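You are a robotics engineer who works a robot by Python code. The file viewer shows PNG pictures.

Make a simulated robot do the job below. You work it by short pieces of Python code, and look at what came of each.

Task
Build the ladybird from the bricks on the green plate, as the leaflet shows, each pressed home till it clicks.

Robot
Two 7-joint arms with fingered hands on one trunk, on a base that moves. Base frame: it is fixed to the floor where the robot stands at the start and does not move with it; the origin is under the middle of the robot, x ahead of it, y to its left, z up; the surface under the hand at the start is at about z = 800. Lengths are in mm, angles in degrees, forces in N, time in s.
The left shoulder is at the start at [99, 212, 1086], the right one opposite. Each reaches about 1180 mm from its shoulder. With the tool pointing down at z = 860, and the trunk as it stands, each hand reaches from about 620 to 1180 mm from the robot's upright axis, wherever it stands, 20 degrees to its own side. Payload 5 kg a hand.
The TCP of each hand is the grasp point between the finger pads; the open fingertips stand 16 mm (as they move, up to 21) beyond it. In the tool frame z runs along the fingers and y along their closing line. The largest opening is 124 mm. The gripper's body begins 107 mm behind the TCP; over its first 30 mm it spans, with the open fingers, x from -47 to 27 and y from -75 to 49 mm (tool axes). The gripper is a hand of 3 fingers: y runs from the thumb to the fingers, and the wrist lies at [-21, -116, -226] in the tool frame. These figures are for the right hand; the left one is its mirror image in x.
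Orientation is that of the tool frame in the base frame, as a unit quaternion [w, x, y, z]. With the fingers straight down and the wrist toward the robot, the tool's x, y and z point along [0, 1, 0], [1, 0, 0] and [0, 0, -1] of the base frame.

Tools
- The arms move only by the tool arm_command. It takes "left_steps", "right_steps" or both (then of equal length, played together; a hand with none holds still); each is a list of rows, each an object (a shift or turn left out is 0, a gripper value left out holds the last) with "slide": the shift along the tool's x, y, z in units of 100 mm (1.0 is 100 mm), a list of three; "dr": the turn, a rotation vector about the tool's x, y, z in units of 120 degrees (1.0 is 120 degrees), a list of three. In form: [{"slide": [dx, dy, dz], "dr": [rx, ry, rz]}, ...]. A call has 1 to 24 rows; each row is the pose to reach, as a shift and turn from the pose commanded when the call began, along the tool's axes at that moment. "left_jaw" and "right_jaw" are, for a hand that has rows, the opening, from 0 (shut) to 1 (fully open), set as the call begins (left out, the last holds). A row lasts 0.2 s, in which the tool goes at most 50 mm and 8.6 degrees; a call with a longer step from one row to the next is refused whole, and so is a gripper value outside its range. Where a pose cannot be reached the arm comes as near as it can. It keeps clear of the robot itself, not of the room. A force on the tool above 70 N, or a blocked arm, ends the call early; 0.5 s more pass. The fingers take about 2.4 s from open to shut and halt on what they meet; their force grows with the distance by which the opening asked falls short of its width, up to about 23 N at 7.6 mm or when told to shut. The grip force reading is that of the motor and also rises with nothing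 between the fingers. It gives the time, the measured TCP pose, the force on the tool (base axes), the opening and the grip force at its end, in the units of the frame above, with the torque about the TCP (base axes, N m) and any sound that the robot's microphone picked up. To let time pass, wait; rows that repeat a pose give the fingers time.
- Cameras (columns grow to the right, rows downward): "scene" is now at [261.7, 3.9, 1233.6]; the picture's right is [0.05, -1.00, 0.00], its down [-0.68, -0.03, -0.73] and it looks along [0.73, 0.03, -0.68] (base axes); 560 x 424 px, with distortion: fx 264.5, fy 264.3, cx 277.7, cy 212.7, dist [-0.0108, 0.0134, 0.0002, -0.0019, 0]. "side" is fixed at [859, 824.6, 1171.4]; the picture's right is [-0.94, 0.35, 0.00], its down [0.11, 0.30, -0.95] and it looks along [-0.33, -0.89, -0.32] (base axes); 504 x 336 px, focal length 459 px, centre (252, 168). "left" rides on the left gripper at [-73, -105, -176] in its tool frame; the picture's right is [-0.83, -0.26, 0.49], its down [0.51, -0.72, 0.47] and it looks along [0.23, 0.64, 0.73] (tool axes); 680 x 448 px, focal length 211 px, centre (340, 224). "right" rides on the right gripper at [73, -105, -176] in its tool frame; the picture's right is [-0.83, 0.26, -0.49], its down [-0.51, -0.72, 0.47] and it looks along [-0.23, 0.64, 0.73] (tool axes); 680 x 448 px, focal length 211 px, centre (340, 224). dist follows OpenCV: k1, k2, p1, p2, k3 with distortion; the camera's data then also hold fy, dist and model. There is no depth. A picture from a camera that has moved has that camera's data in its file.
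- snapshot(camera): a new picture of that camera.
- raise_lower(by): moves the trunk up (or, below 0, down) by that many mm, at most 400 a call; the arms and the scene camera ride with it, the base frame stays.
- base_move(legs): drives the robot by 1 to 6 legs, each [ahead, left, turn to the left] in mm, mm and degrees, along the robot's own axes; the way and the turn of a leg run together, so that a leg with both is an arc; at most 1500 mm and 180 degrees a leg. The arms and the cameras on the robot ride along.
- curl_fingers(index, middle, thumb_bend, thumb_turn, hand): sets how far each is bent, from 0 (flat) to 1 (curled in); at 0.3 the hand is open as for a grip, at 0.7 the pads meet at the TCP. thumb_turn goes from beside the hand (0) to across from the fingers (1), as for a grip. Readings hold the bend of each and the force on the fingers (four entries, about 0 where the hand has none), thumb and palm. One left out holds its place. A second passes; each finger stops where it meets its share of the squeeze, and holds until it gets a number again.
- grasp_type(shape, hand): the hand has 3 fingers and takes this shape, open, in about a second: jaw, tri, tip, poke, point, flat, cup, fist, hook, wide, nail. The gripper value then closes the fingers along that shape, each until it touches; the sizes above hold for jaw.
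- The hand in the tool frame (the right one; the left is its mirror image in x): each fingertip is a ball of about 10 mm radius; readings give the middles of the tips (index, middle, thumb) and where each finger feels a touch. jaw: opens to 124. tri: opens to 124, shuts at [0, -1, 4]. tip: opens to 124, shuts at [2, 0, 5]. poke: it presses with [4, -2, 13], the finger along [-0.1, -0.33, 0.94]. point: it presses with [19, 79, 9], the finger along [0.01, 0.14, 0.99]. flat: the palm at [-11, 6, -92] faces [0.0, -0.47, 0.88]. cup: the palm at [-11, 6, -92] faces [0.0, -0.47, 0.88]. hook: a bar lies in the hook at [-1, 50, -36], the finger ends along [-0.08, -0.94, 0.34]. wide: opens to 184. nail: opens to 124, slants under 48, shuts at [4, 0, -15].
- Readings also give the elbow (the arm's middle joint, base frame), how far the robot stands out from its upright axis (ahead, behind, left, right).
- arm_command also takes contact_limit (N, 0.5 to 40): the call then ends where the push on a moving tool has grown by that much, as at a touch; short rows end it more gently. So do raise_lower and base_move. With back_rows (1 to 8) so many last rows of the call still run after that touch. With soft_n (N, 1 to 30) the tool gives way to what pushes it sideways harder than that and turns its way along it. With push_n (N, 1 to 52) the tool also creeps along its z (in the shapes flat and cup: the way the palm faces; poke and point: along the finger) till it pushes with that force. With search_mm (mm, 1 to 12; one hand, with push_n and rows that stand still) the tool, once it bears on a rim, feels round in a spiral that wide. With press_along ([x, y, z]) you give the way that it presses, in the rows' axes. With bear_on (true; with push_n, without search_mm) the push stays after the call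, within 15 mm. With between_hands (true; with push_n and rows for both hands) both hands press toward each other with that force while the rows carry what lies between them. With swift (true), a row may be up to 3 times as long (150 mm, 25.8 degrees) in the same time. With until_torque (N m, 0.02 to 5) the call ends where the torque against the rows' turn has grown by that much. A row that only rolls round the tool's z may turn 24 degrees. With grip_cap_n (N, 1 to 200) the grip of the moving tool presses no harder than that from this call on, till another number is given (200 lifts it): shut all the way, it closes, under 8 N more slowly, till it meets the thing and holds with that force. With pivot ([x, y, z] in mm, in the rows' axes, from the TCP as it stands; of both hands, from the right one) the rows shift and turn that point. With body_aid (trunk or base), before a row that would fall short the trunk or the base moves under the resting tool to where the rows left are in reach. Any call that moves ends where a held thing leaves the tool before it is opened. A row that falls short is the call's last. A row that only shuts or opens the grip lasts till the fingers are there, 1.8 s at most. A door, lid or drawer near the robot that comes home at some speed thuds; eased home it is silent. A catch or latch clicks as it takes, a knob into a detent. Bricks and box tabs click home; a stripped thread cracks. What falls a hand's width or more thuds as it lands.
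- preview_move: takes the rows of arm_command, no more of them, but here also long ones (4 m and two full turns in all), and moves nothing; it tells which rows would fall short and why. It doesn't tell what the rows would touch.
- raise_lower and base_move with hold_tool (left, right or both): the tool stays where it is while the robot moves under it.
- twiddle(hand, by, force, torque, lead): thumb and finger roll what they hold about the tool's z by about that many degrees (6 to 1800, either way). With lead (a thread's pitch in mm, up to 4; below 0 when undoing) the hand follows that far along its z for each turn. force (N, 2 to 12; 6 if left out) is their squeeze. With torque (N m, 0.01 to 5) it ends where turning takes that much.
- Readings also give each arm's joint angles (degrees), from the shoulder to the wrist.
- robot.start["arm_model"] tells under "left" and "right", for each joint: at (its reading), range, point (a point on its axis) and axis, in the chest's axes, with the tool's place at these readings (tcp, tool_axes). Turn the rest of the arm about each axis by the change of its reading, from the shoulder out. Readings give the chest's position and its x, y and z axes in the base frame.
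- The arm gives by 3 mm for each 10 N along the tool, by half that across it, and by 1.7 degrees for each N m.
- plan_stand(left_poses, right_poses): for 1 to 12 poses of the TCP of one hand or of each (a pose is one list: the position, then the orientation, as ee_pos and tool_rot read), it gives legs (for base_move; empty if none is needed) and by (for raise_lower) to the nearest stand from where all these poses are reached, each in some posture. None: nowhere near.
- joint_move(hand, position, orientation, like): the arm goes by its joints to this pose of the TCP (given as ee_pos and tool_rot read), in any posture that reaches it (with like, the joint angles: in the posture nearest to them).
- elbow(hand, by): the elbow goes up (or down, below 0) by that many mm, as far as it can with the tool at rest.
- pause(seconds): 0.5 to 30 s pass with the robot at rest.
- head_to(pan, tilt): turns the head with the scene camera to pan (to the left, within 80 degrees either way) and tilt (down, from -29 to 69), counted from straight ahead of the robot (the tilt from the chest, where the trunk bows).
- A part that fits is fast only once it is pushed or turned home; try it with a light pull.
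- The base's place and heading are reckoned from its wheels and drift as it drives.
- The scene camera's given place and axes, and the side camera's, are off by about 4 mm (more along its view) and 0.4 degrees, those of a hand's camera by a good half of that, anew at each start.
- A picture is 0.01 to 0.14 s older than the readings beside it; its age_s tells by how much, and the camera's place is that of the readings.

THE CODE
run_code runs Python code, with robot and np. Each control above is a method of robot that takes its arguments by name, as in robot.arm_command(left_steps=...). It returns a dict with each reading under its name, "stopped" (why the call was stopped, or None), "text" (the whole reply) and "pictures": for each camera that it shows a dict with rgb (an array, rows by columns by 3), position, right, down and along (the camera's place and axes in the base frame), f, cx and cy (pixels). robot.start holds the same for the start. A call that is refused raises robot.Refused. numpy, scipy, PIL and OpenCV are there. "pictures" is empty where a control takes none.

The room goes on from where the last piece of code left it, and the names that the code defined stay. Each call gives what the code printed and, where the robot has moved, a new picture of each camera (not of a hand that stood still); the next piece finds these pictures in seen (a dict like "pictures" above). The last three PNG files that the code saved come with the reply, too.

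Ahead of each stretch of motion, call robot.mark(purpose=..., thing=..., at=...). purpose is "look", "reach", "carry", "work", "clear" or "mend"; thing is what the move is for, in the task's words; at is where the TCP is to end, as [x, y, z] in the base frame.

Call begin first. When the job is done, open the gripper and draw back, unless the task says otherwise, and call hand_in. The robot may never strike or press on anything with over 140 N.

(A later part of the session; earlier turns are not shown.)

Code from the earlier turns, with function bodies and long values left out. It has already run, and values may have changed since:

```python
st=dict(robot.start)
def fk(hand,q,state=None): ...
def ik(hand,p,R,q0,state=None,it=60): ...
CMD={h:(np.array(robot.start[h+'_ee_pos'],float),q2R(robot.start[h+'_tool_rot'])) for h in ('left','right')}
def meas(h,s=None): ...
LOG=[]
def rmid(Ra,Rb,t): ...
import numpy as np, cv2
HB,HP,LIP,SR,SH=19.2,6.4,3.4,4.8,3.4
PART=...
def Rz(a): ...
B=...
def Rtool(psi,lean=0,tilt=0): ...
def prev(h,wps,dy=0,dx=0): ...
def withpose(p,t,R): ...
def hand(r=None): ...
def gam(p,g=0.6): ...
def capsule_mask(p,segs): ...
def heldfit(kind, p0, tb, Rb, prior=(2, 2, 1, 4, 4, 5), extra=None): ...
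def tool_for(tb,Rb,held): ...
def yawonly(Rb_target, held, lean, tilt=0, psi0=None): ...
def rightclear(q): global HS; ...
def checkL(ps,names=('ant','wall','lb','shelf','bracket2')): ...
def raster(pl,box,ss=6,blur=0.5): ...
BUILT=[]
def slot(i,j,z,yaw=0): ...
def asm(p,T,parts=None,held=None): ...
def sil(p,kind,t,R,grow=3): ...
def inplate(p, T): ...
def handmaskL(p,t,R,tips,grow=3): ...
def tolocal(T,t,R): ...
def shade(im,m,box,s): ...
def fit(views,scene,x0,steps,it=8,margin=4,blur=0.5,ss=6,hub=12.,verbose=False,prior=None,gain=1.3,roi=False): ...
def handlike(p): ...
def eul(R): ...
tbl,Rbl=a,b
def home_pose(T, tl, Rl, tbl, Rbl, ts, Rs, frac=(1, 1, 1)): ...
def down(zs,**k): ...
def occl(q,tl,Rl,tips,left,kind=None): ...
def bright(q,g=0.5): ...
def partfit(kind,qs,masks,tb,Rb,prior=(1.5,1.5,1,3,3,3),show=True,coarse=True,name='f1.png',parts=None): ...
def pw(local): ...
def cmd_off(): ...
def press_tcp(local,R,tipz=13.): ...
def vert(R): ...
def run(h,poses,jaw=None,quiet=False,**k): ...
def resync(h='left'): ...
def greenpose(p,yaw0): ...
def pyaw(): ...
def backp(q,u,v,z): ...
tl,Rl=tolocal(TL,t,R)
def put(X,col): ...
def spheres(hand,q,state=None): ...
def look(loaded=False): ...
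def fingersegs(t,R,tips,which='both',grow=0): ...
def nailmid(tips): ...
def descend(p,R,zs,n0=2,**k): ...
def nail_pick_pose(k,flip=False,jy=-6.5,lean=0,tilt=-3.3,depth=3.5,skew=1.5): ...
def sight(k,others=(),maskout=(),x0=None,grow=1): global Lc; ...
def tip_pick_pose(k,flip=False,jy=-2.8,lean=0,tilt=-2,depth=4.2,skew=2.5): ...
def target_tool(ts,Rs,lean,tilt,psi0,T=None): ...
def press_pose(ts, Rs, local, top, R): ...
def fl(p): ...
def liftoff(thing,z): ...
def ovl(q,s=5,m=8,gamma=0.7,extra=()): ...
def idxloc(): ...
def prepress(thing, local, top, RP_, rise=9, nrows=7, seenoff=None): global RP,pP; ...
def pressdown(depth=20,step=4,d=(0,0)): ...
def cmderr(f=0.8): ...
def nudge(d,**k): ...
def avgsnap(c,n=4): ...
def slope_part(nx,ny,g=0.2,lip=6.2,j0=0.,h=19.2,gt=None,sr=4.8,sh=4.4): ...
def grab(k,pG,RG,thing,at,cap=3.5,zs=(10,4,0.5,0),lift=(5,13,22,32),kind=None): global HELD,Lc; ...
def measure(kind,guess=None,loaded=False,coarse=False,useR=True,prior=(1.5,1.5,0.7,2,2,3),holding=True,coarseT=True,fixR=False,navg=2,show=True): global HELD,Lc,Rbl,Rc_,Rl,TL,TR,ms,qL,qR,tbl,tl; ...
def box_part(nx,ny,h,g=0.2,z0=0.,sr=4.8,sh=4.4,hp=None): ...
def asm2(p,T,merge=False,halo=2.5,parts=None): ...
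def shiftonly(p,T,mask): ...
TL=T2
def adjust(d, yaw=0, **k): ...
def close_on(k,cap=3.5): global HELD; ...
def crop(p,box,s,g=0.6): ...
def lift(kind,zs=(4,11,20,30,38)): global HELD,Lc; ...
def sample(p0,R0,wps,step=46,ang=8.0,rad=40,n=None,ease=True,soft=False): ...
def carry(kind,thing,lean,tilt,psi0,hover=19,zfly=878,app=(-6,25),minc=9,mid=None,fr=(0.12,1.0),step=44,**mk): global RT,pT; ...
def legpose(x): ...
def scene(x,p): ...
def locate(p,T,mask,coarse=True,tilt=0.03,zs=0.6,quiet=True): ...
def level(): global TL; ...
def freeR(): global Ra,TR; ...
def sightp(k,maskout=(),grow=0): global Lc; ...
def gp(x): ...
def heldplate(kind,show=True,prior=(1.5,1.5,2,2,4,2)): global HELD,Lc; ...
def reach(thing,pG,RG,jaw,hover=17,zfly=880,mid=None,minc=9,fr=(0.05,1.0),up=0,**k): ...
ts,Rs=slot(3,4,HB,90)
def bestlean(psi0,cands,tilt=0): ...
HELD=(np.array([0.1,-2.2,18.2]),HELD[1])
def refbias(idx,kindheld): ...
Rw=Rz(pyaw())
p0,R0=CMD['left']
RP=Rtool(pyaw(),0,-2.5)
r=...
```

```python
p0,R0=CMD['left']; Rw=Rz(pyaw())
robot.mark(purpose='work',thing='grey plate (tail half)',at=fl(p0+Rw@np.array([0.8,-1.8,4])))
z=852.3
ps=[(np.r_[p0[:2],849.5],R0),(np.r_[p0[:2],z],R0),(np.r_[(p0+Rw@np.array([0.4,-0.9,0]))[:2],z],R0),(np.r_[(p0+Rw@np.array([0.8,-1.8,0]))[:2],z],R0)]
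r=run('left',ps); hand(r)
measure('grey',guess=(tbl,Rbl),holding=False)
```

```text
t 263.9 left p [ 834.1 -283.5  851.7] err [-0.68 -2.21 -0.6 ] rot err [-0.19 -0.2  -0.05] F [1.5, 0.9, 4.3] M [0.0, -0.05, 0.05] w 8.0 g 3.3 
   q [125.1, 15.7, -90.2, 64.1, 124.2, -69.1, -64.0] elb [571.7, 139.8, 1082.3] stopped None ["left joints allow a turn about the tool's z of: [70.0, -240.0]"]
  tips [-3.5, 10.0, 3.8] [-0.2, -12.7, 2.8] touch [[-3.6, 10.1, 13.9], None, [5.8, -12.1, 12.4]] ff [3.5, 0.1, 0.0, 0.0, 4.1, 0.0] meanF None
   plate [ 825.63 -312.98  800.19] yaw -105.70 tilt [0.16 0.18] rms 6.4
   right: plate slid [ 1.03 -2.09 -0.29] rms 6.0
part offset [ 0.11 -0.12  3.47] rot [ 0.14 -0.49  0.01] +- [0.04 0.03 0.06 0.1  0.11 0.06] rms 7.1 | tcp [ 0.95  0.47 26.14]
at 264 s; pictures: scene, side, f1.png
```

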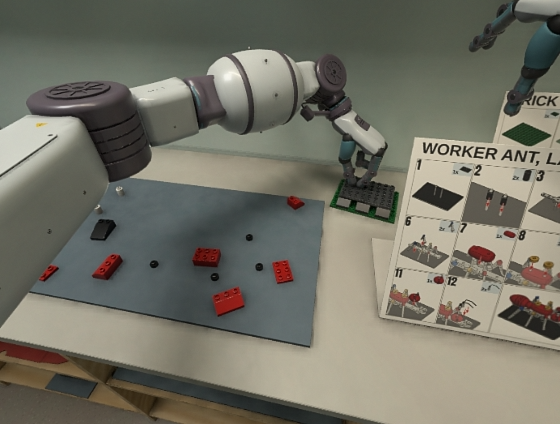

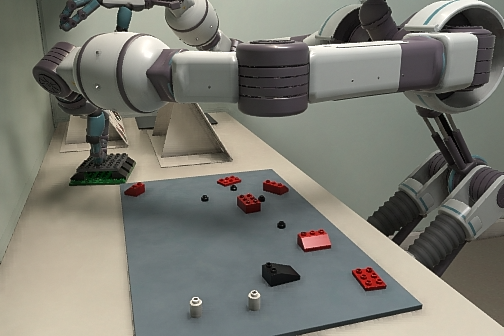

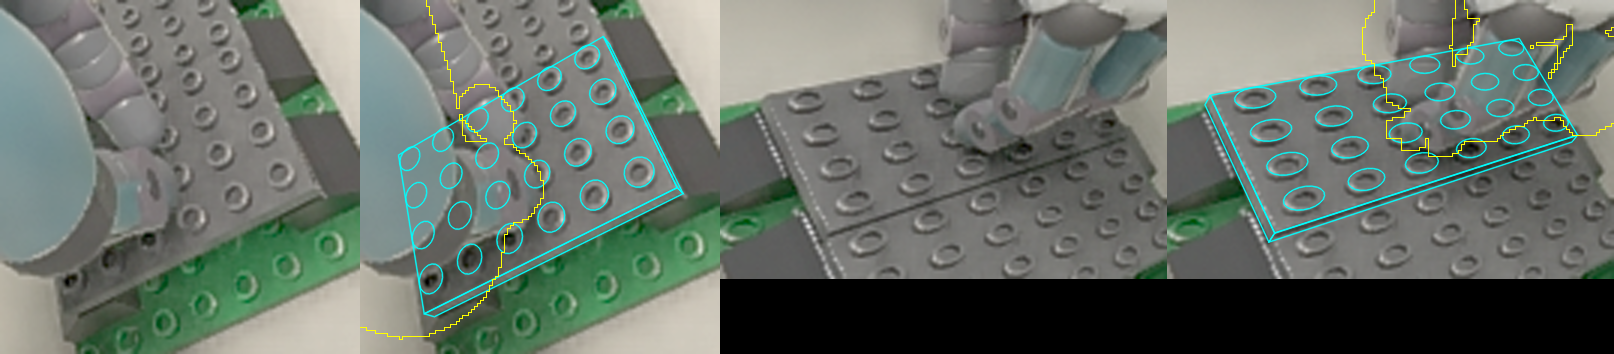

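```python
p0,R0=CMD['left']
robot.mark(purpose='work',thing='grey plate (tail half)',at=fl(np.r_[p0[:2],848]))
r=run('left',[(np.r_[p0[:2],z],R0) for z in (848,844,840,837,834)]); hand(r)
measure('grey',guess=(tbl,Rbl),holding=False,prior=(1.5,1.5,3,2,2,2))
```

```text
t 265.4 left p [ 834.3 -284.2  847.8] err [-0.48 -2.91 13.8 ] rot err [-0.19 -0.2   0.08] F [2.9, 2.1, 28.9] M [0.19, -0.02, 0.1] w 7.8 g 6.0 
   q [124.5, 15.7, -89.8, 63.9, 123.5, -68.8, -64.0] elb [571.4, 136.1, 1072.0] stopped None ["left joints allow a turn about the tool's z of: [70.0, -240.0]", 'heard: click']
  tips [-3.5, 10.0, 3.8] [-0.2, -12.7, 2.8] touch [[-5.3, 9.7, 12.5], None, [0.2, -14.4, 15.6]] ff [14.3, 0.0, 0.0, 0.0, 23.0, 0.1] meanF None
   plate [ 825.25 -314.15  799.84] yaw -105.81 tilt [0.17 0.17] rms 6.4
   right: plate slid [ 0.58  0.09 -0.07] rms 6.0
part offset [-0.12  0.03  0.15] rot [0.11 0.18 0.16] +- [0.04 0.03 0.07 0.11 0.1  0.06] rms 7.0 | tcp [ 0.78  0.5  22.4 ]
at 265 s; pictures: scene, left, side, f1.png
```

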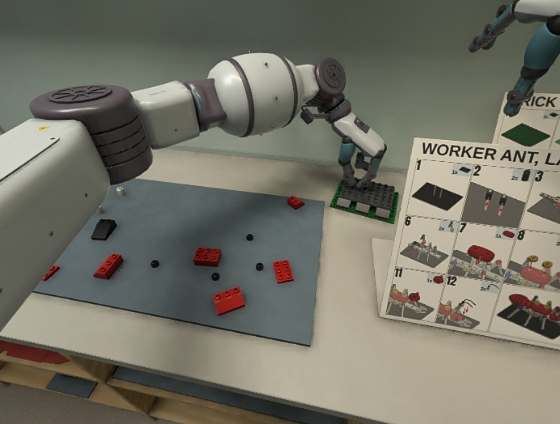

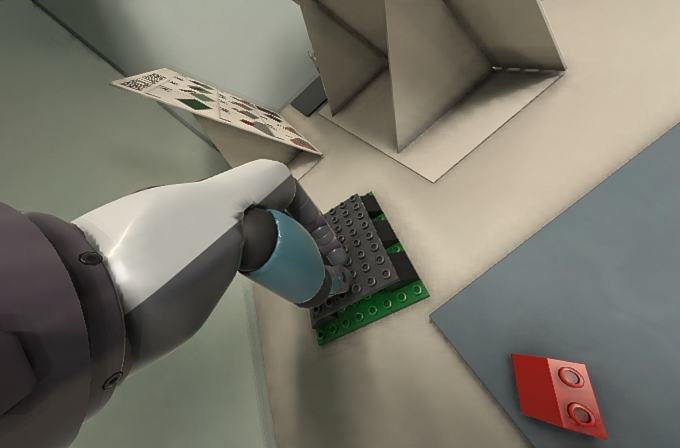

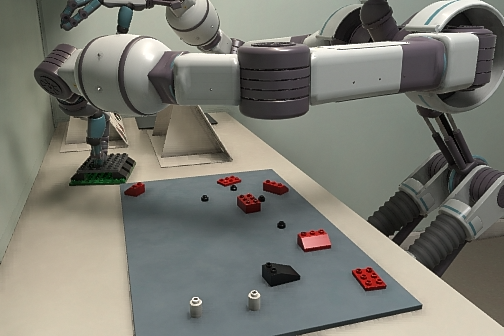

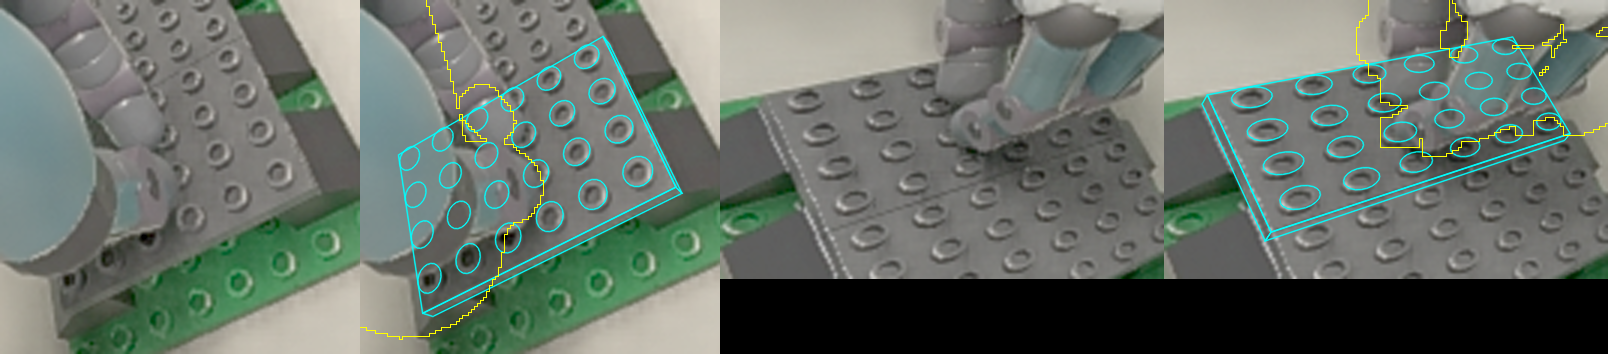

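```python
BUILT.append(('grey',ts,Rs))
print(B); print(PART.keys()); print({k:{kk:vv for kk,vv in v.items() if kk in('h','w','l')} for k,v in PART.items()})
pG,RG=tip_pick_pose('brick',jy=0,tilt=-1,skew=0.8,depth=4.0)
print(pG)
p0,R0=CMD['left']
print(prev('left',[(p0+[0,0,45],R0),(pG+[0,0,50],RG),(pG,RG)]))
q=np.array(st['left_joint angles'])
for k,h in [('brick',-87.4),('brick',2.6),('side1',-59.5),('side2',-2.9),('head',-86),('tail',-134.8),('top1',20.3),('top1',-69.7),('top2',-98.4),('top2',-8.4)]:
    p=np.array([B[k][1],B[k][2],826.]); R=Rtool(h,0,0); qq=q.copy()
    for f in np.linspace(0.05,1,20): qq,e=ik('left',p0+(p-p0)*f+[0,0,40*np.sin(np.pi*f)],rmid(R0,R,f),qq)
    print(k,h,qq.round(0),round(e,1),'elbow',fk('left',qq)[2][3].round(0))
print([j['range'] for j in robot.start['arm_model']['left']['joints']] if 'joints' in robot.start['arm_model']['left'] else robot.start['arm_model']['left'])
```

```text
{'A': ['leg', np.float64(771.6301136946012), np.float64(-35.34951888278064), np.float64(-129.2981847757131)], 'B': ['leg', 672.8839336661507, -42.643187908729374, -149.1132403460345], 'C': ['leg', 641.6, 15.8, -73.2], 'D': ['leg', 650.8521874320579, 159.75857881433535, 70.40003601543134], 'E': ['leg', 678.7761323247245, 229.30281660880482, -174.81649409021034], 'F': ['leg', 597.5, 323.6, 23.8], 'tail': ['tail', 774.6508726605308, -134.53951791820077, -134.830790948006], 'head': ['head', 613.5, 288.0, 94.0], 'side1': ['side', 481.3048952458835, -42.40142832799894, 120.5], 'side2': ['side', 524.6, 217.4, -2.9], 'brick': ['brick', 570.7551416840395, 27.81169350517405, -87.4], 'top1': ['top', 561.7894706436216, -128.06313685183645, 20.3], 'top2': ['top', 500.7, 340.1, -98.4], 'grey1': ['grey', 731.1, 116.3, -82.3], 'grey2': ['grey', 683.5949512173634, -130.94829588733936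, 46.45716703762002], 'eye1': ['eye', 750.9512151781158, 327.3518496234571, 0], 'eye2': ['eye', 675.9975770337771, 338.9106780742232, 0], 'spot1': ['spot', 645.0331350900464, -43.23909808387234, 0], 'spot2': ['spot', 565.7016410552831, -81.16309799804054, 0], 'spot3': ['spot', 531.4833547146285, -0.5039232775999468, 0], 'spot4': ['spot', 545.5, 131.9, 0]}
dict_keys(['leg', 'tail', 'side', 'head', 'brick', 'top', 'grey', 'green', 'eye', 'spot'])
{'leg': {'h': 19.2}, 'tail': {'h': 19.2}, 'side': {'h': 19.2}, 'head': {'h': 19.2}, 'brick': {'h': 19.2}, 'top': {'h': 6.4}, 'grey': {'h': 6.4}, 'green': {'h': 6.4}, 'eye': {'h': 19.2}, 'spot': {'h': 6.4}}
[571.8   27.05 826.42]
every row is in reach
left fingertips at the last pose, as now bent (base frame): [[569.0, 15.0, 821.0], [585.0, 30.0, 895.0], [571.0, 37.0, 822.0]]
brick -87.4 [128.  69. -97. 123. 111. -55. -41.] 0.0 elbow [ 301.  481. 1089.]
brick 2.6 [ 144.   64. -116.  143.   49.  -75.   91.] 0.0 elbow [ 334.  460. 1147.]
side1 -59.5 [ 132.   69. -103.  142.   77.  -49.   17.] 16.1 elbow [ 302.  481. 1100.]
side2 -2.9 [ 143.   99. -112.  142.   58.  -62.   48.] 0.0 elbow [  67.  525. 1062.]
head -86 [124.  82. -92. 101. 124. -73. -73.] 0.0 elbow [ 199.  516. 1082.]
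tail -134.8 [123.  27. -89.  73. 125. -88. -90.] 0.1 elbow [ 541.  228. 1064.]
top1 20.3 [ 145.   31. -114.  138.   61.  -91.  129.] 0.0 elbow [ 509.  260. 1211.]
top1 -69.7 [ 138.   52. -108.  131.   82.  -42.   12.] 0.0 elbow [ 414.  403. 1140.]
top2 -98.4 [123.  94. -92. 108. 126. -83. -88.] 0.0 elbow [ 103.  526. 1085.]
top2 -8.4 [ 140.  111. -105.  132.   75.  -55.   16.] 0.0 elbow [ -35.  506. 1044.]
{'at': [99.78, 29.92, -18.61, 100.99, 38.67, -115.16, 23.9], 'range': [[-66.0, 170.0], [-23.0, 147.0], [-147.0, 147.0], [2.0, 144.0], [-164.0, 164.0], [-115.0, 115.0], [-172.0, 172.0]], 'point': [[20.0, 127.9, 0.0], [20.0, 211.7, 0.0], [142.6, 283.3, 21.1], [428.5, 440.4, 105.0], [434.9, 404.3, 246.1], [384.8, 294.2, 520.9], [437.5, 294.2, 505.0]], 'axis': [[0.0, -1.0, 0.0], [-0.1699, 0.0, 0.9855], [-0.8541, -0.4988, -0.1473], [0.5201, -0.8214, -0.2341], [0.1669, 0.3666, -0.9153], [-0.1174, -0.9143, -0.3876], [-0.957, 0.0, 0.29]], 'slides': [False, False, False, False, False, False, False], 'tcp': [611.3, 272.9, 407.1], 'tool_axes': [[-0.0001, 1.0, -0.0002], [0.8075, 0.0002, 0.5898], [0.5898, -0.0001, -0.8075]]}
at 265 s; pictures: scene, side
```

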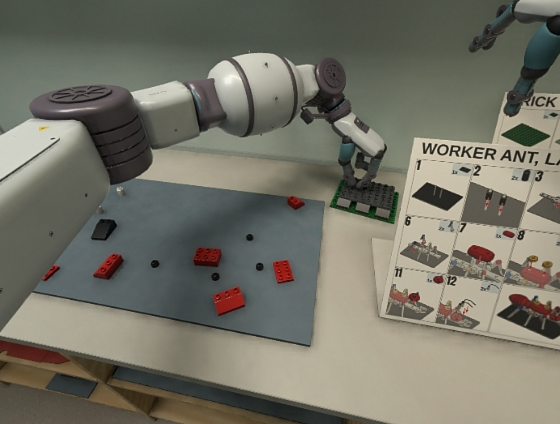

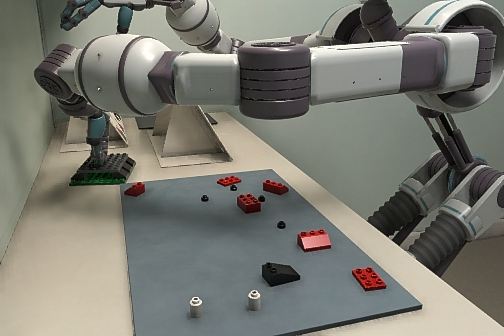

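```python
liftoff('grey plate (tail half)',866)
r=reach('red 2x3 brick',pG,RG,0.52,hover=20,zfly=885)
sight('brick')
freeR()
```

```text
11 rows {'ant': (56, 5), 'lb': (217, 5), 'wall': (67, 10), 'shelf': (188, 14), 'bracket2': (107, 15)} right arm 189 elbow z 1092 q [131.  70. -97. 124. 113. -56. -41.] ikerr 0.0
t 269.2 left p [572.7  26.5 842.6] err [ 0.9  -0.55 -3.82] rot err [-0.38  0.02 -0.19] F [-0.5, 0.7, -0.5] M [-0.04, 0.01, 0.01] w 62.8 g 0.0 
   q [129.7, 70.2, -96.8, 123.8, 113.3, -55.5, -41.5] elb [297.7, 483.6, 1091.7] stopped None ["left joints allow a turn about the tool's z of: [160.0, -170.0]"]
  tips [0.4, 42.3, 5.0] [0.5, -42.8, 4.4] touch None ff [0.1, 0.0, 0.0, 0.0, 0.1, 0.0] meanF None
brick [571.58  27.71 -87.29] was [570.8  27.8 -87.4] rms 6.2 tool-cmd [ 0.72 -0.57 -3.98]
   plate [ 822.69 -318.27  802.29] yaw -107.27 tilt [0.22 0.27] rms 5.9
at 269 s; pictures: scene, left, side, f1.png
```

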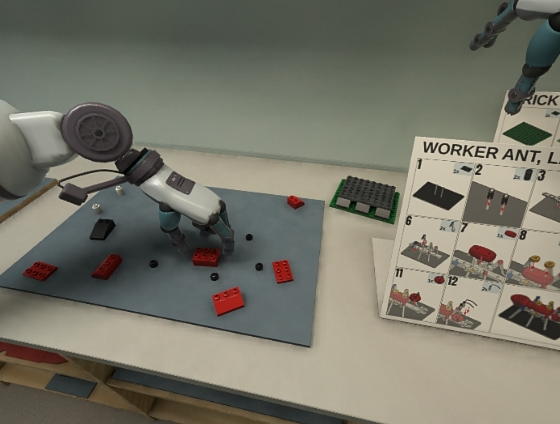

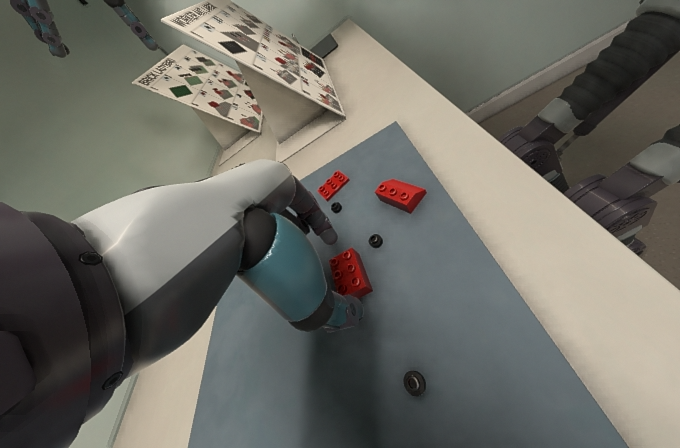

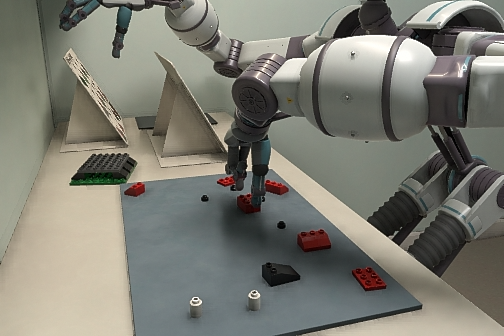

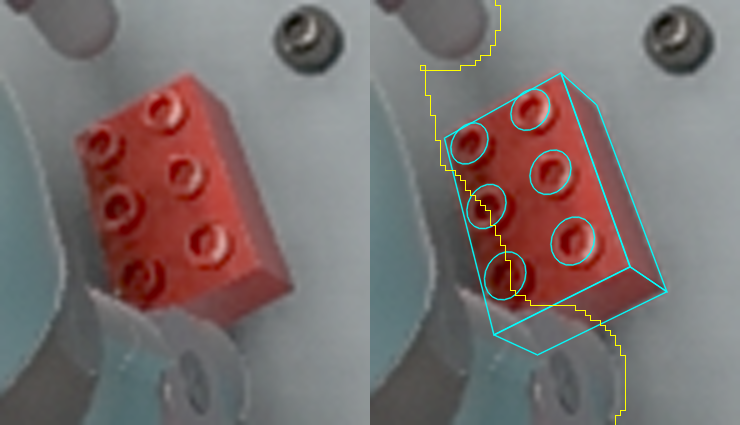

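```python
pG,RG=tip_pick_pose('brick',jy=0,tilt=-1,skew=0.8,depth=4.0); pG=pG-RG@np.array([0.7,0,0])
e=cmderr(0.85); r=descend(pG-e,RG,(11,4,0)); print('vs true target',meas('left')[0]-pG)
```

```text
t 270.1 left p [572.8  27.  827.4] err [ 1.49 -0.39 -2.4 ] rot err [-0.15  0.14 -0.53] F [0.8, -0.1, -0.2] M [-0.01, -0.01, 0.0] w 62.8 g 0.0 
   q [128.2, 70.1, -97.1, 123.6, 112.2, -54.6, -41.9] elb [296.2, 484.7, 1086.3] stopped None ["left joints allow a turn about the tool's z of: [160.0, -170.0]"]
  tips [0.4, 42.3, 5.0] [0.5, -42.8, 4.4] touch None ff [0.1, 0.1, 0.0, 0.1, 0.1, 0.0] meanF None
  above target [ 1.49 -0.39 -2.4 ]
vs true target [0.87 0.09 0.98]
at 270 s; pictures: scene, left, side
```

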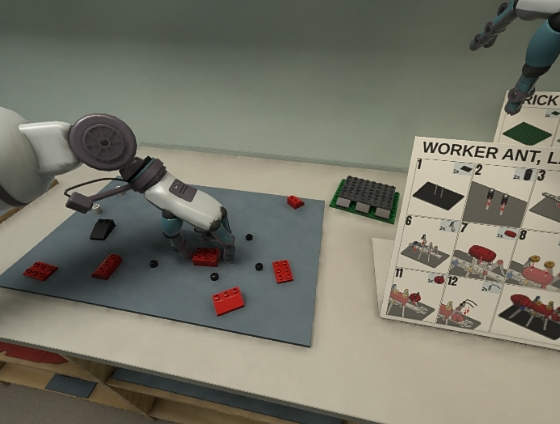

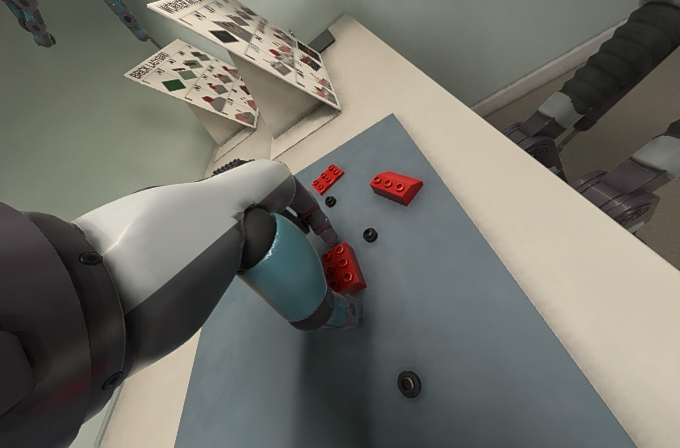

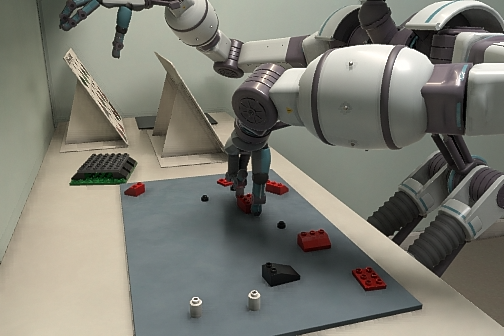

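```python
r,mid=close_on('brick',3.5)
```

```text
t 271.6 left p [572.7  27.1 827.4] err [ 1.39 -0.29 -2.4 ] rot err [-0.26  0.13 -0.53] F [-1.5, 1.1, 0.0] M [-0.02, -0.02, -0.01] w 46.3 g 3.6 
   q [128.2, 70.1, -97.1, 123.6, 112.2, -54.6, -41.9] elb [296.2, 484.7, 1086.3] stopped None ["left joints allow a turn about the tool's z of: [160.0, -170.0]"]
  tips [-0.8, 30.7, 5.0] [-0.6, -34.7, 2.8] touch [[-1.5, 22.2, 4.1], None, [-0.3, -24.2, 2.7]] ff [3.2, 0.0, 0.1, 0.0, 3.3, 0.1] meanF [-0.01, -0.25, 0.3]
held at [-0.76 -1.08 20.76] tips mid [-0.7 -2.   3.9] apart 65.4
at 272 s; pictures: scene, left, side
```

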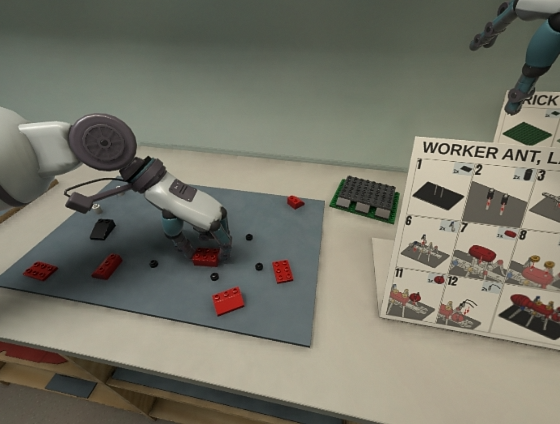

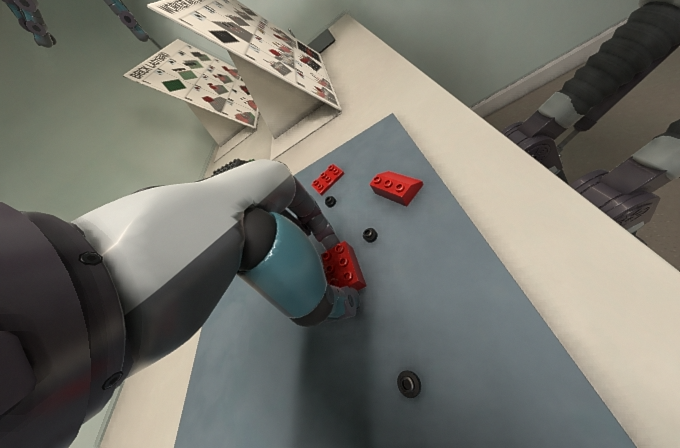

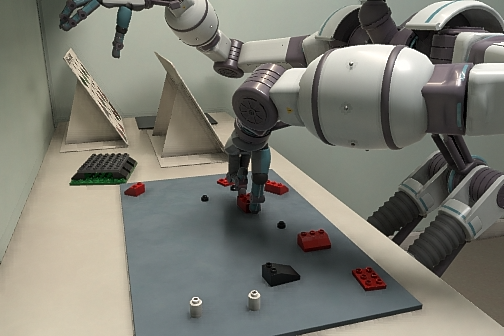

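```python
ts,Rs=slot(4.5,4,HB+HP,0)
robot.mark(purpose='carry',thing='red 2x3 brick',at=fl(pw(ts)+[0,0,25]))
r=lift('brick',zs=(3,9,18,28,36))
print(pyaw(),target_tool(ts,Rs,0,-1,pyaw())[0],eul(target_tool(ts,Rs,0,-1,pyaw())[1]@HELD[1]))
```

```text
t 273.1 left p [570.4  26.2 862.4] err [-0.91 -1.19 -3.4 ] rot err [-0.15  0.02 -0.53] F [-0.1, -0.3, -0.5] M [0.04, 0.03, 0.03] w 44.5 g 3.4 
   q [130.0, 70.2, -94.4, 123.8, 114.2, -57.6, -40.3] elb [297.7, 485.2, 1096.5] stopped None ["left joints allow a turn about the tool's z of: [160.0, -170.0]"]
  tips [-0.8, 30.7, 5.0] [0.3, -32.8, 3.6] touch [[-0.3, 23.2, 5.2], None, [0.3, -24.2, 3.1]] ff [3.0, 0.0, 0.0, 0.0, 3.0, 0.0] meanF None
held fit [ 1.38  0.55 -0.66  0.57  0.26 -0.12] +- [0.14 0.08 0.18 0.26 0.26 0.17] rms 5.7
[570.67  25.59 840.81] [  0.74  -0.27 -87.46]
HELD [-0.07  0.23 21.45] expected [-0.76 -1.08 20.76]
-105.81485526143611 [ 827.66 -305.88  853.28] [   0.93   -0.32 -105.82]
at 273 s; pictures: scene, left, side, a.png
```

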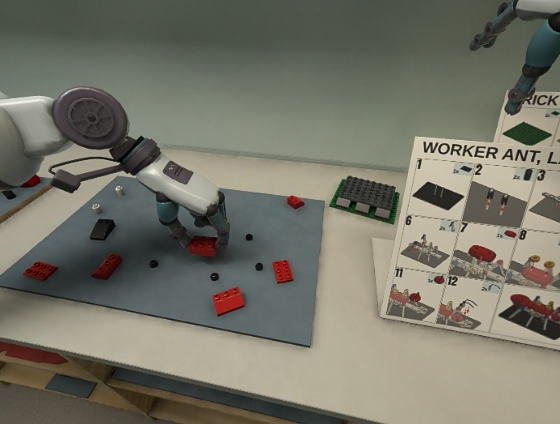

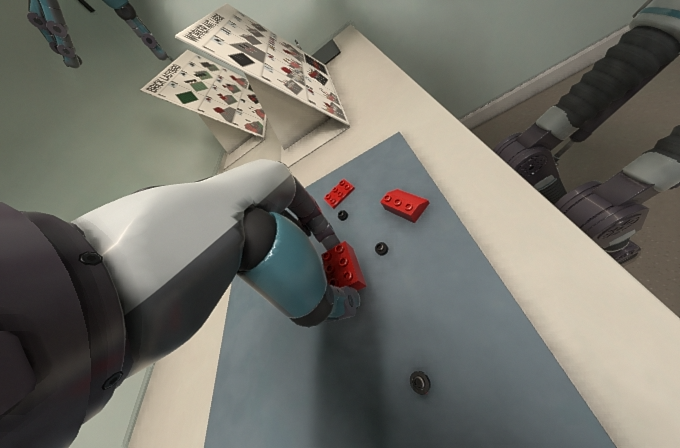

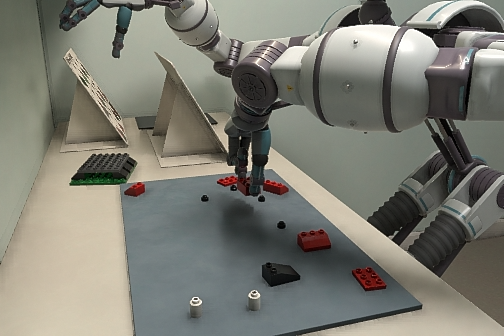

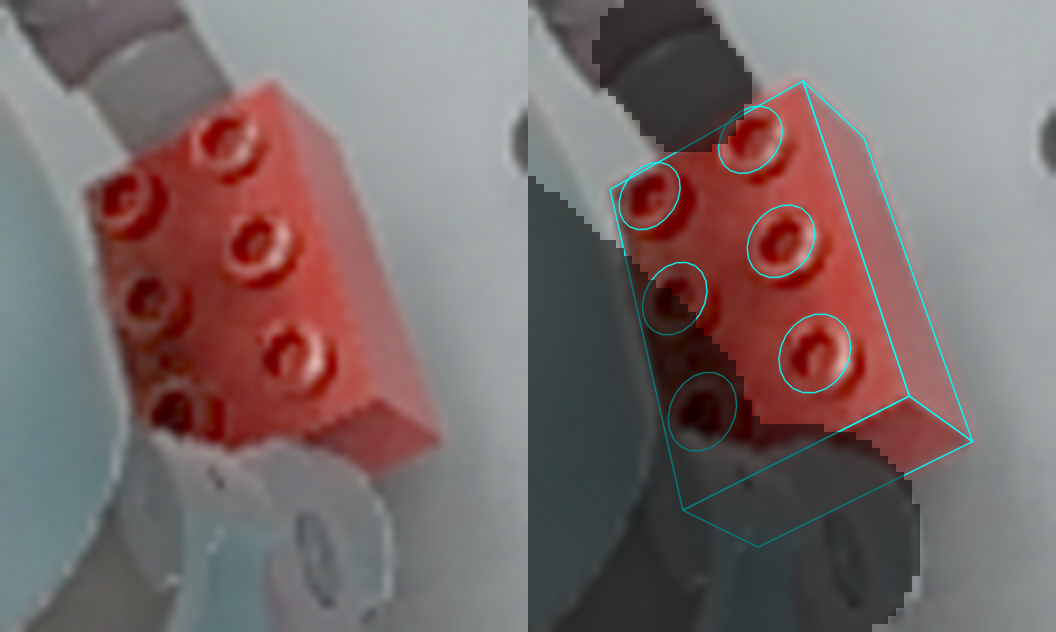

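```python
r=carry('brick','red 2x3 brick',0.8,-1,pyaw(),hover=14,step=34,app=(-8,22))
```

```text
target [ 827.37 -305.81  853.28] [   1.5    -1.06 -105.81]
16 rows {'ant': (53, 7), 'lb': (176, 5), 'wall': (61, 10), 'shelf': (180, 14), 'bracket2': (120, 15)} right arm 156 elbow z 1088 q [127.  14. -90.  65. 122. -69. -60.] ikerr 0.3
t 276.8 left p [ 826.3 -305.2  864.6] err [-1.07  0.61 -2.68] rot err [ 0.18 -0.05  0.07] F [-0.2, 1.1, 0.2] M [-0.04, -0.02, 0.01] w 44.3 g 3.7 
   q [127.0, 14.5, -90.9, 65.7, 122.8, -67.9, -60.5] elb [572.9, 127.6, 1089.6] stopped None ["left joints allow a turn about the tool's z of: [70.0, -240.0]"]
  tips [-0.8, 30.7, 5.0] [0.3, -32.8, 3.6] touch [[-0.6, 23.2, 4.9], None, [-0.2, -24.3, 3.2]] ff [2.9, 0.0, 0.0, 0.0, 2.9, 0.1] meanF None
   plate [ 823.13 -314.07  800.31] yaw -106.77 tilt [0.1  0.11] rms 6.2
   right: plate slid [-0.02  0.03  0.01] rms 6.1
part offset [-2.13  0.46 14.35] rot [2.35 1.09 0.57] +- [0.07 0.06 0.1  0.21 0.23 0.16] rms 7.4 | tcp [-1.16  0.91 33.36]
at 277 s; pictures: scene, left, side, f1.png
```

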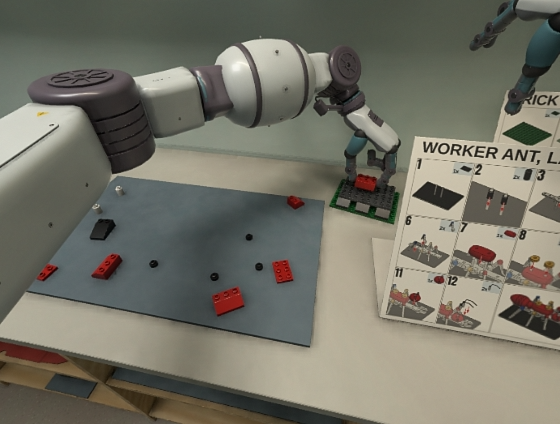

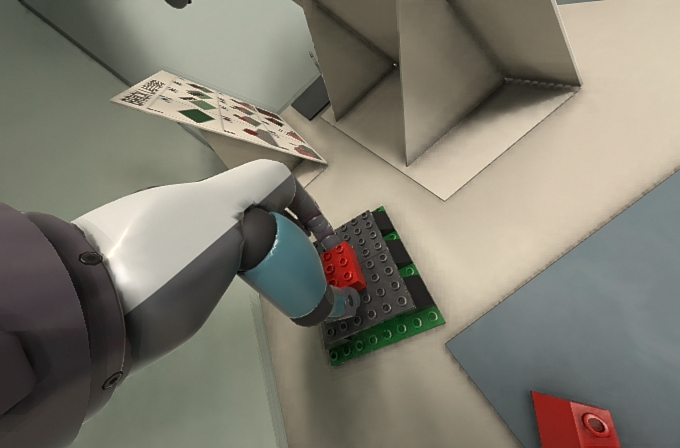

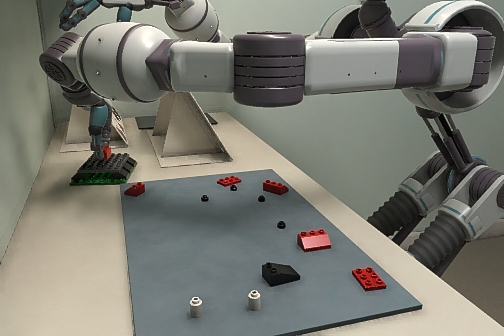

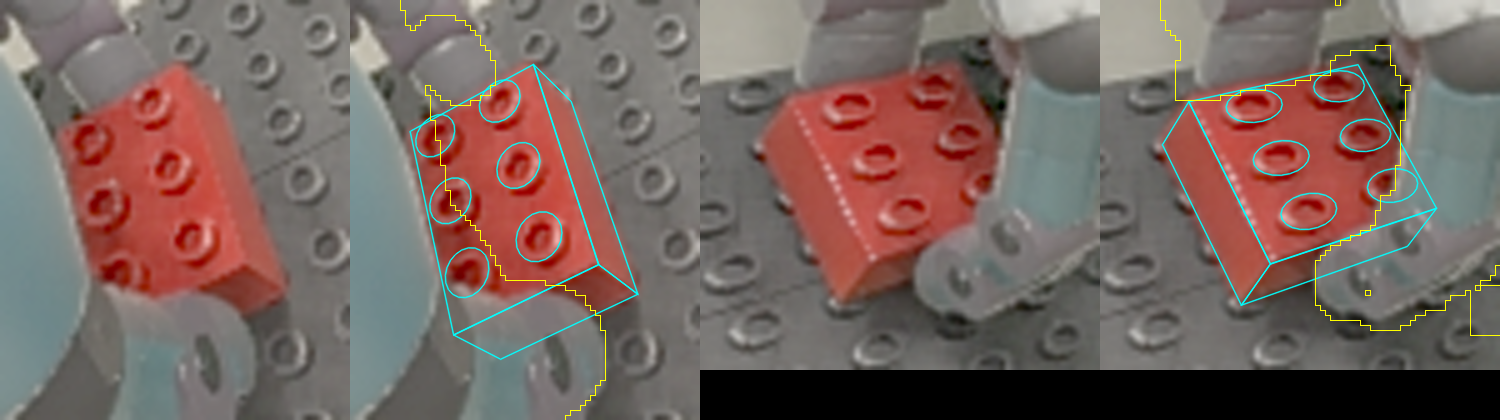

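```python
pHm,RHm=home_pose(TL,tl,Rl,tbl,Rbl,ts,Rs,frac=(0.8,0.8,1))
r=down((10,7)); measure('brick'); refbias(-1,'brick')
```

```text
t 277.7 left p [ 825.7 -307.2  858. ] err [-1.28  0.42 -1.92] rot err [-0.16  0.06 -0.09] F [-1.7, 0.0, 0.7] M [0.03, 0.0, -0.02] w 44.3 g 3.6 
   q [125.8, 13.4, -90.1, 63.2, 124.0, -69.9, -61.9] elb [572.8, 120.9, 1081.5] stopped None ["left joints allow a turn about the tool's z of: [60.0, -240.0]"]
  tips [-0.8, 30.7, 5.0] [0.3, -32.8, 3.6] touch [[0.6, 23.1, 5.1], None, [0.3, -23.9, 3.1]] ff [2.9, 0.1, 0.0, 0.1, 3.0, 0.0] meanF None
  above home [-1.28  0.42  5.08]
   plate [ 822.56 -314.09  800.53] yaw -106.66 tilt [0.1  0.15] rms 6.3
   right: plate slid [-0.06  0.03 -0.  ] rms 6.2
part offset [-0.19 -0.04  7.46] rot [ 0.1  -0.13 -0.  ] +- [0.06 0.05 0.07 0.17 0.2  0.13] rms 7.2 | tcp [ 0.68  1.4  25.99]
reference grey offset [ 0.01 -0.09  0.54] rot [ 0.36 -0.34  0.07] rms 6.6
at 278 s; pictures: scene, left, side, f1.png, b.png
```

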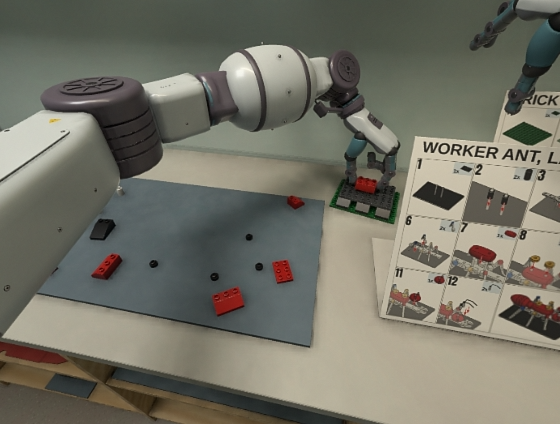

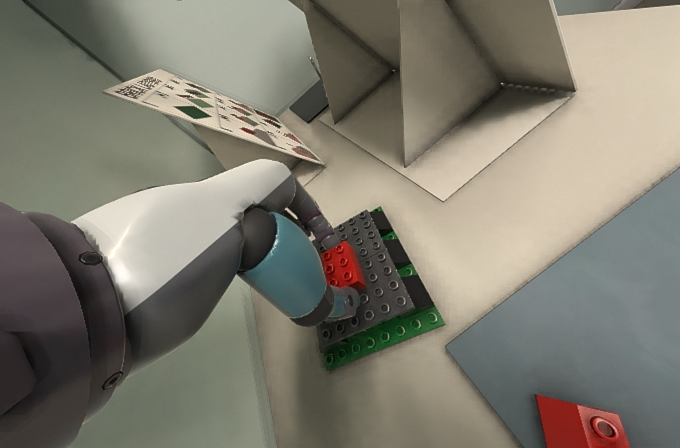

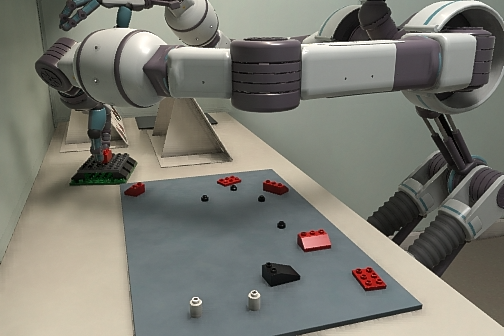

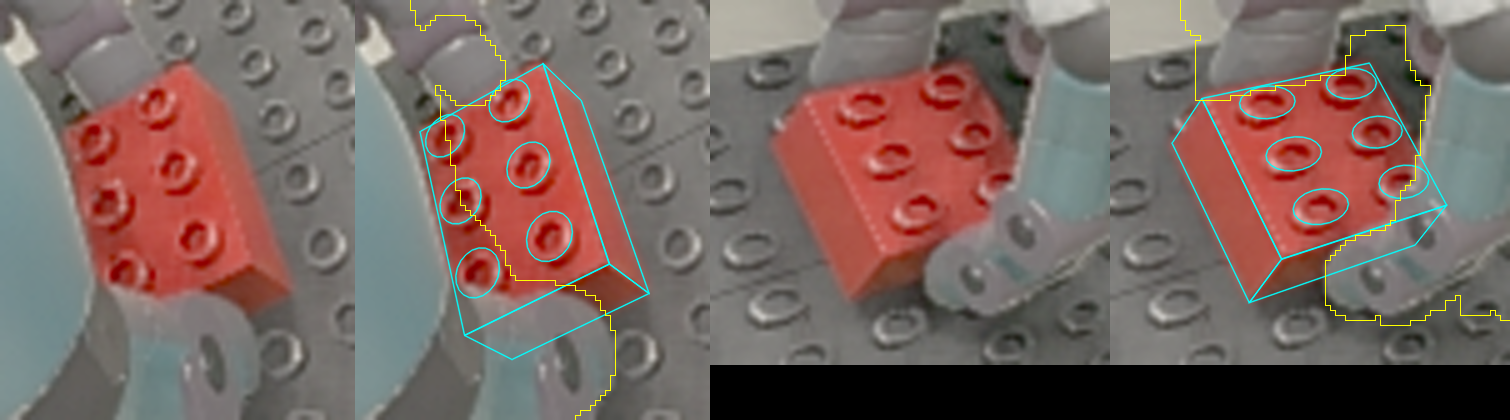

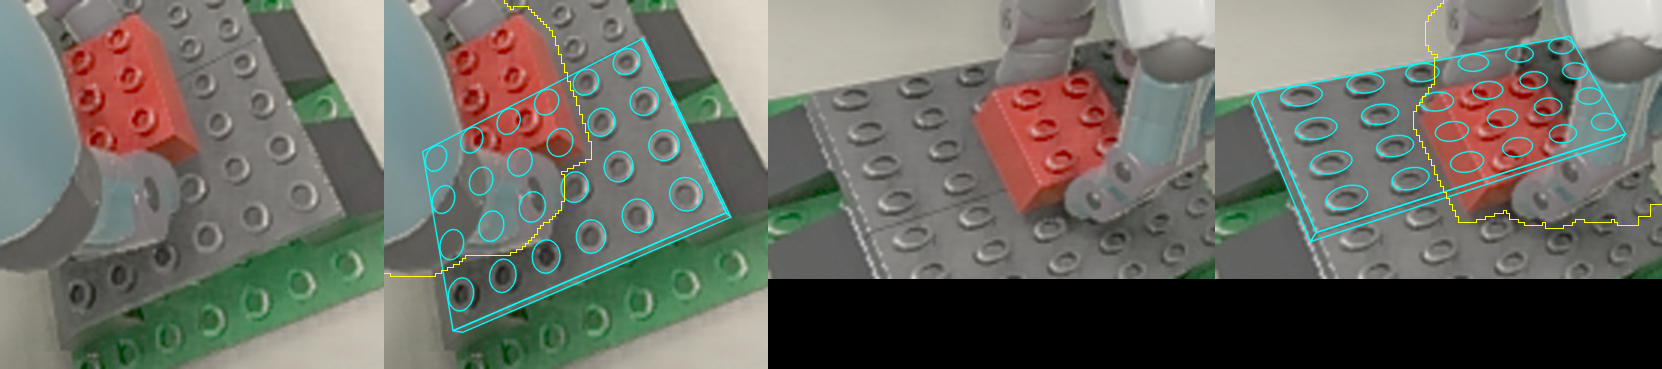

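```python
pHm,RHm=home_pose(TL,tl,Rl,tbl,Rbl,ts,Rs,frac=(0,0,0))
r=down((5,2.8)); measure('brick')
```

```text
t 278.4 left p [ 827.  -306.8  855.5] err [0.04 1.02 0.24] rot err [-0.05  0.04 -0.09] F [0.8, -1.0, 0.2] M [-0.02, -0.03, 0.01] w 44.3 g 3.6 
   q [125.5, 13.3, -90.1, 63.1, 123.8, -69.8, -62.1] elb [574.4, 118.3, 1080.5] stopped None ["left joints allow a turn about the tool's z of: [60.0, -240.0]"]
  tips [-0.8, 30.7, 5.0] [0.3, -32.8, 3.6] touch [[0.2, 22.7, 4.4], None, [0.4, -24.3, 2.2]] ff [2.9, 0.0, 0.0, 0.0, 3.1, 0.0] meanF None
  above home [0.04 1.02 3.04]
   plate [ 823.04 -313.33  800.64] yaw -106.70 tilt [0.12 0.07] rms 6.3
   right: plate slid [-0.04  0.1   0.02] rms 6.1
part offset [0.01 0.43 4.04] rot [ 0.71  0.22 -0.09] +- [0.06 0.05 0.07 0.18 0.2  0.13] rms 7.3 | tcp [ 1.17  1.72 22.24]
at 278 s; pictures: scene, left, side, f1.png
```

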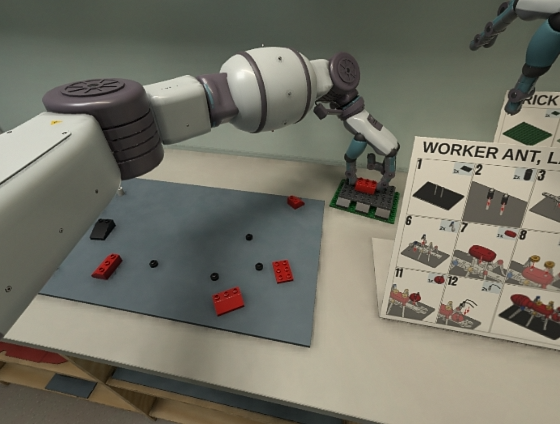

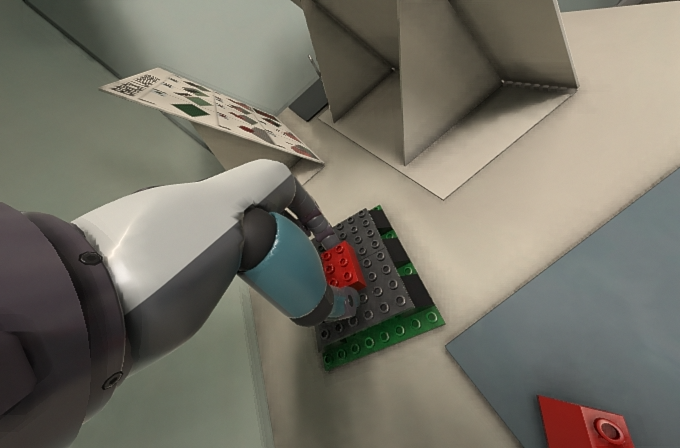

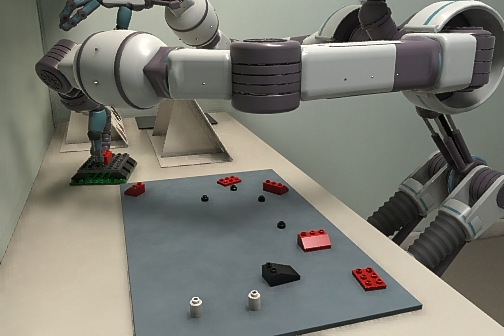

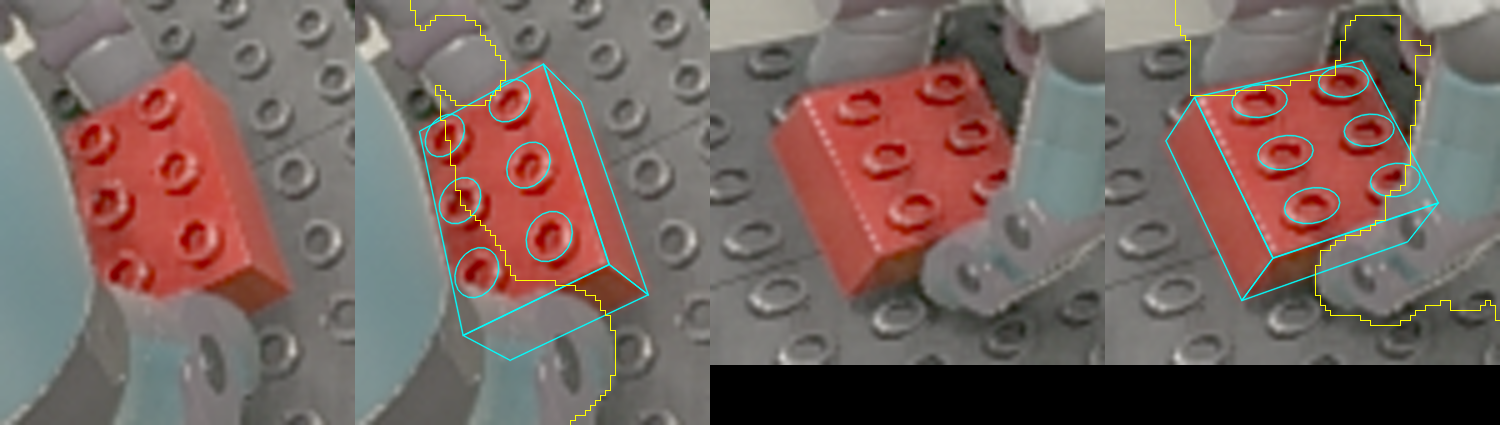

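```python
r=nudge((0,-0.5,-1.6)); hand(r); measure('brick')
```

```text
t 278.9 left p [ 826.7 -308.   854.6] err [ 0.21 -0.33  0.94] rot err [-0.05  0.04 -0.09] F [0.5, 0.5, 4.1] M [0.01, -0.01, -0.02] w 44.3 g 3.8 
   q [125.5, 13.3, -90.1, 63.1, 123.7, -69.7, -62.1] elb [574.4, 118.3, 1080.5] stopped None ["left joints allow a turn about the tool's z of: [60.0, -240.0]"]
  tips [-0.8, 30.7, 5.0] [0.3, -32.8, 3.6] touch [[0.3, 23.1, 4.9], None, [0.1, -23.7, 2.9]] ff [3.2, 0.0, 0.0, 0.1, 3.4, 0.1] meanF None
   plate [ 823.17 -314.25  800.34] yaw -106.71 tilt [0.12 0.11] rms 6.4
   right: plate slid [-0.02 -0.13  0.01] rms 6.0
part offset [0.2  0.36 3.82] rot [ 1.28 -0.25 -0.11] +- [0.06 0.05 0.07 0.19 0.22 0.14] rms 7.3 | tcp [ 1.16  1.51 21.59]
at 279 s; pictures: scene, side, f1.png
```

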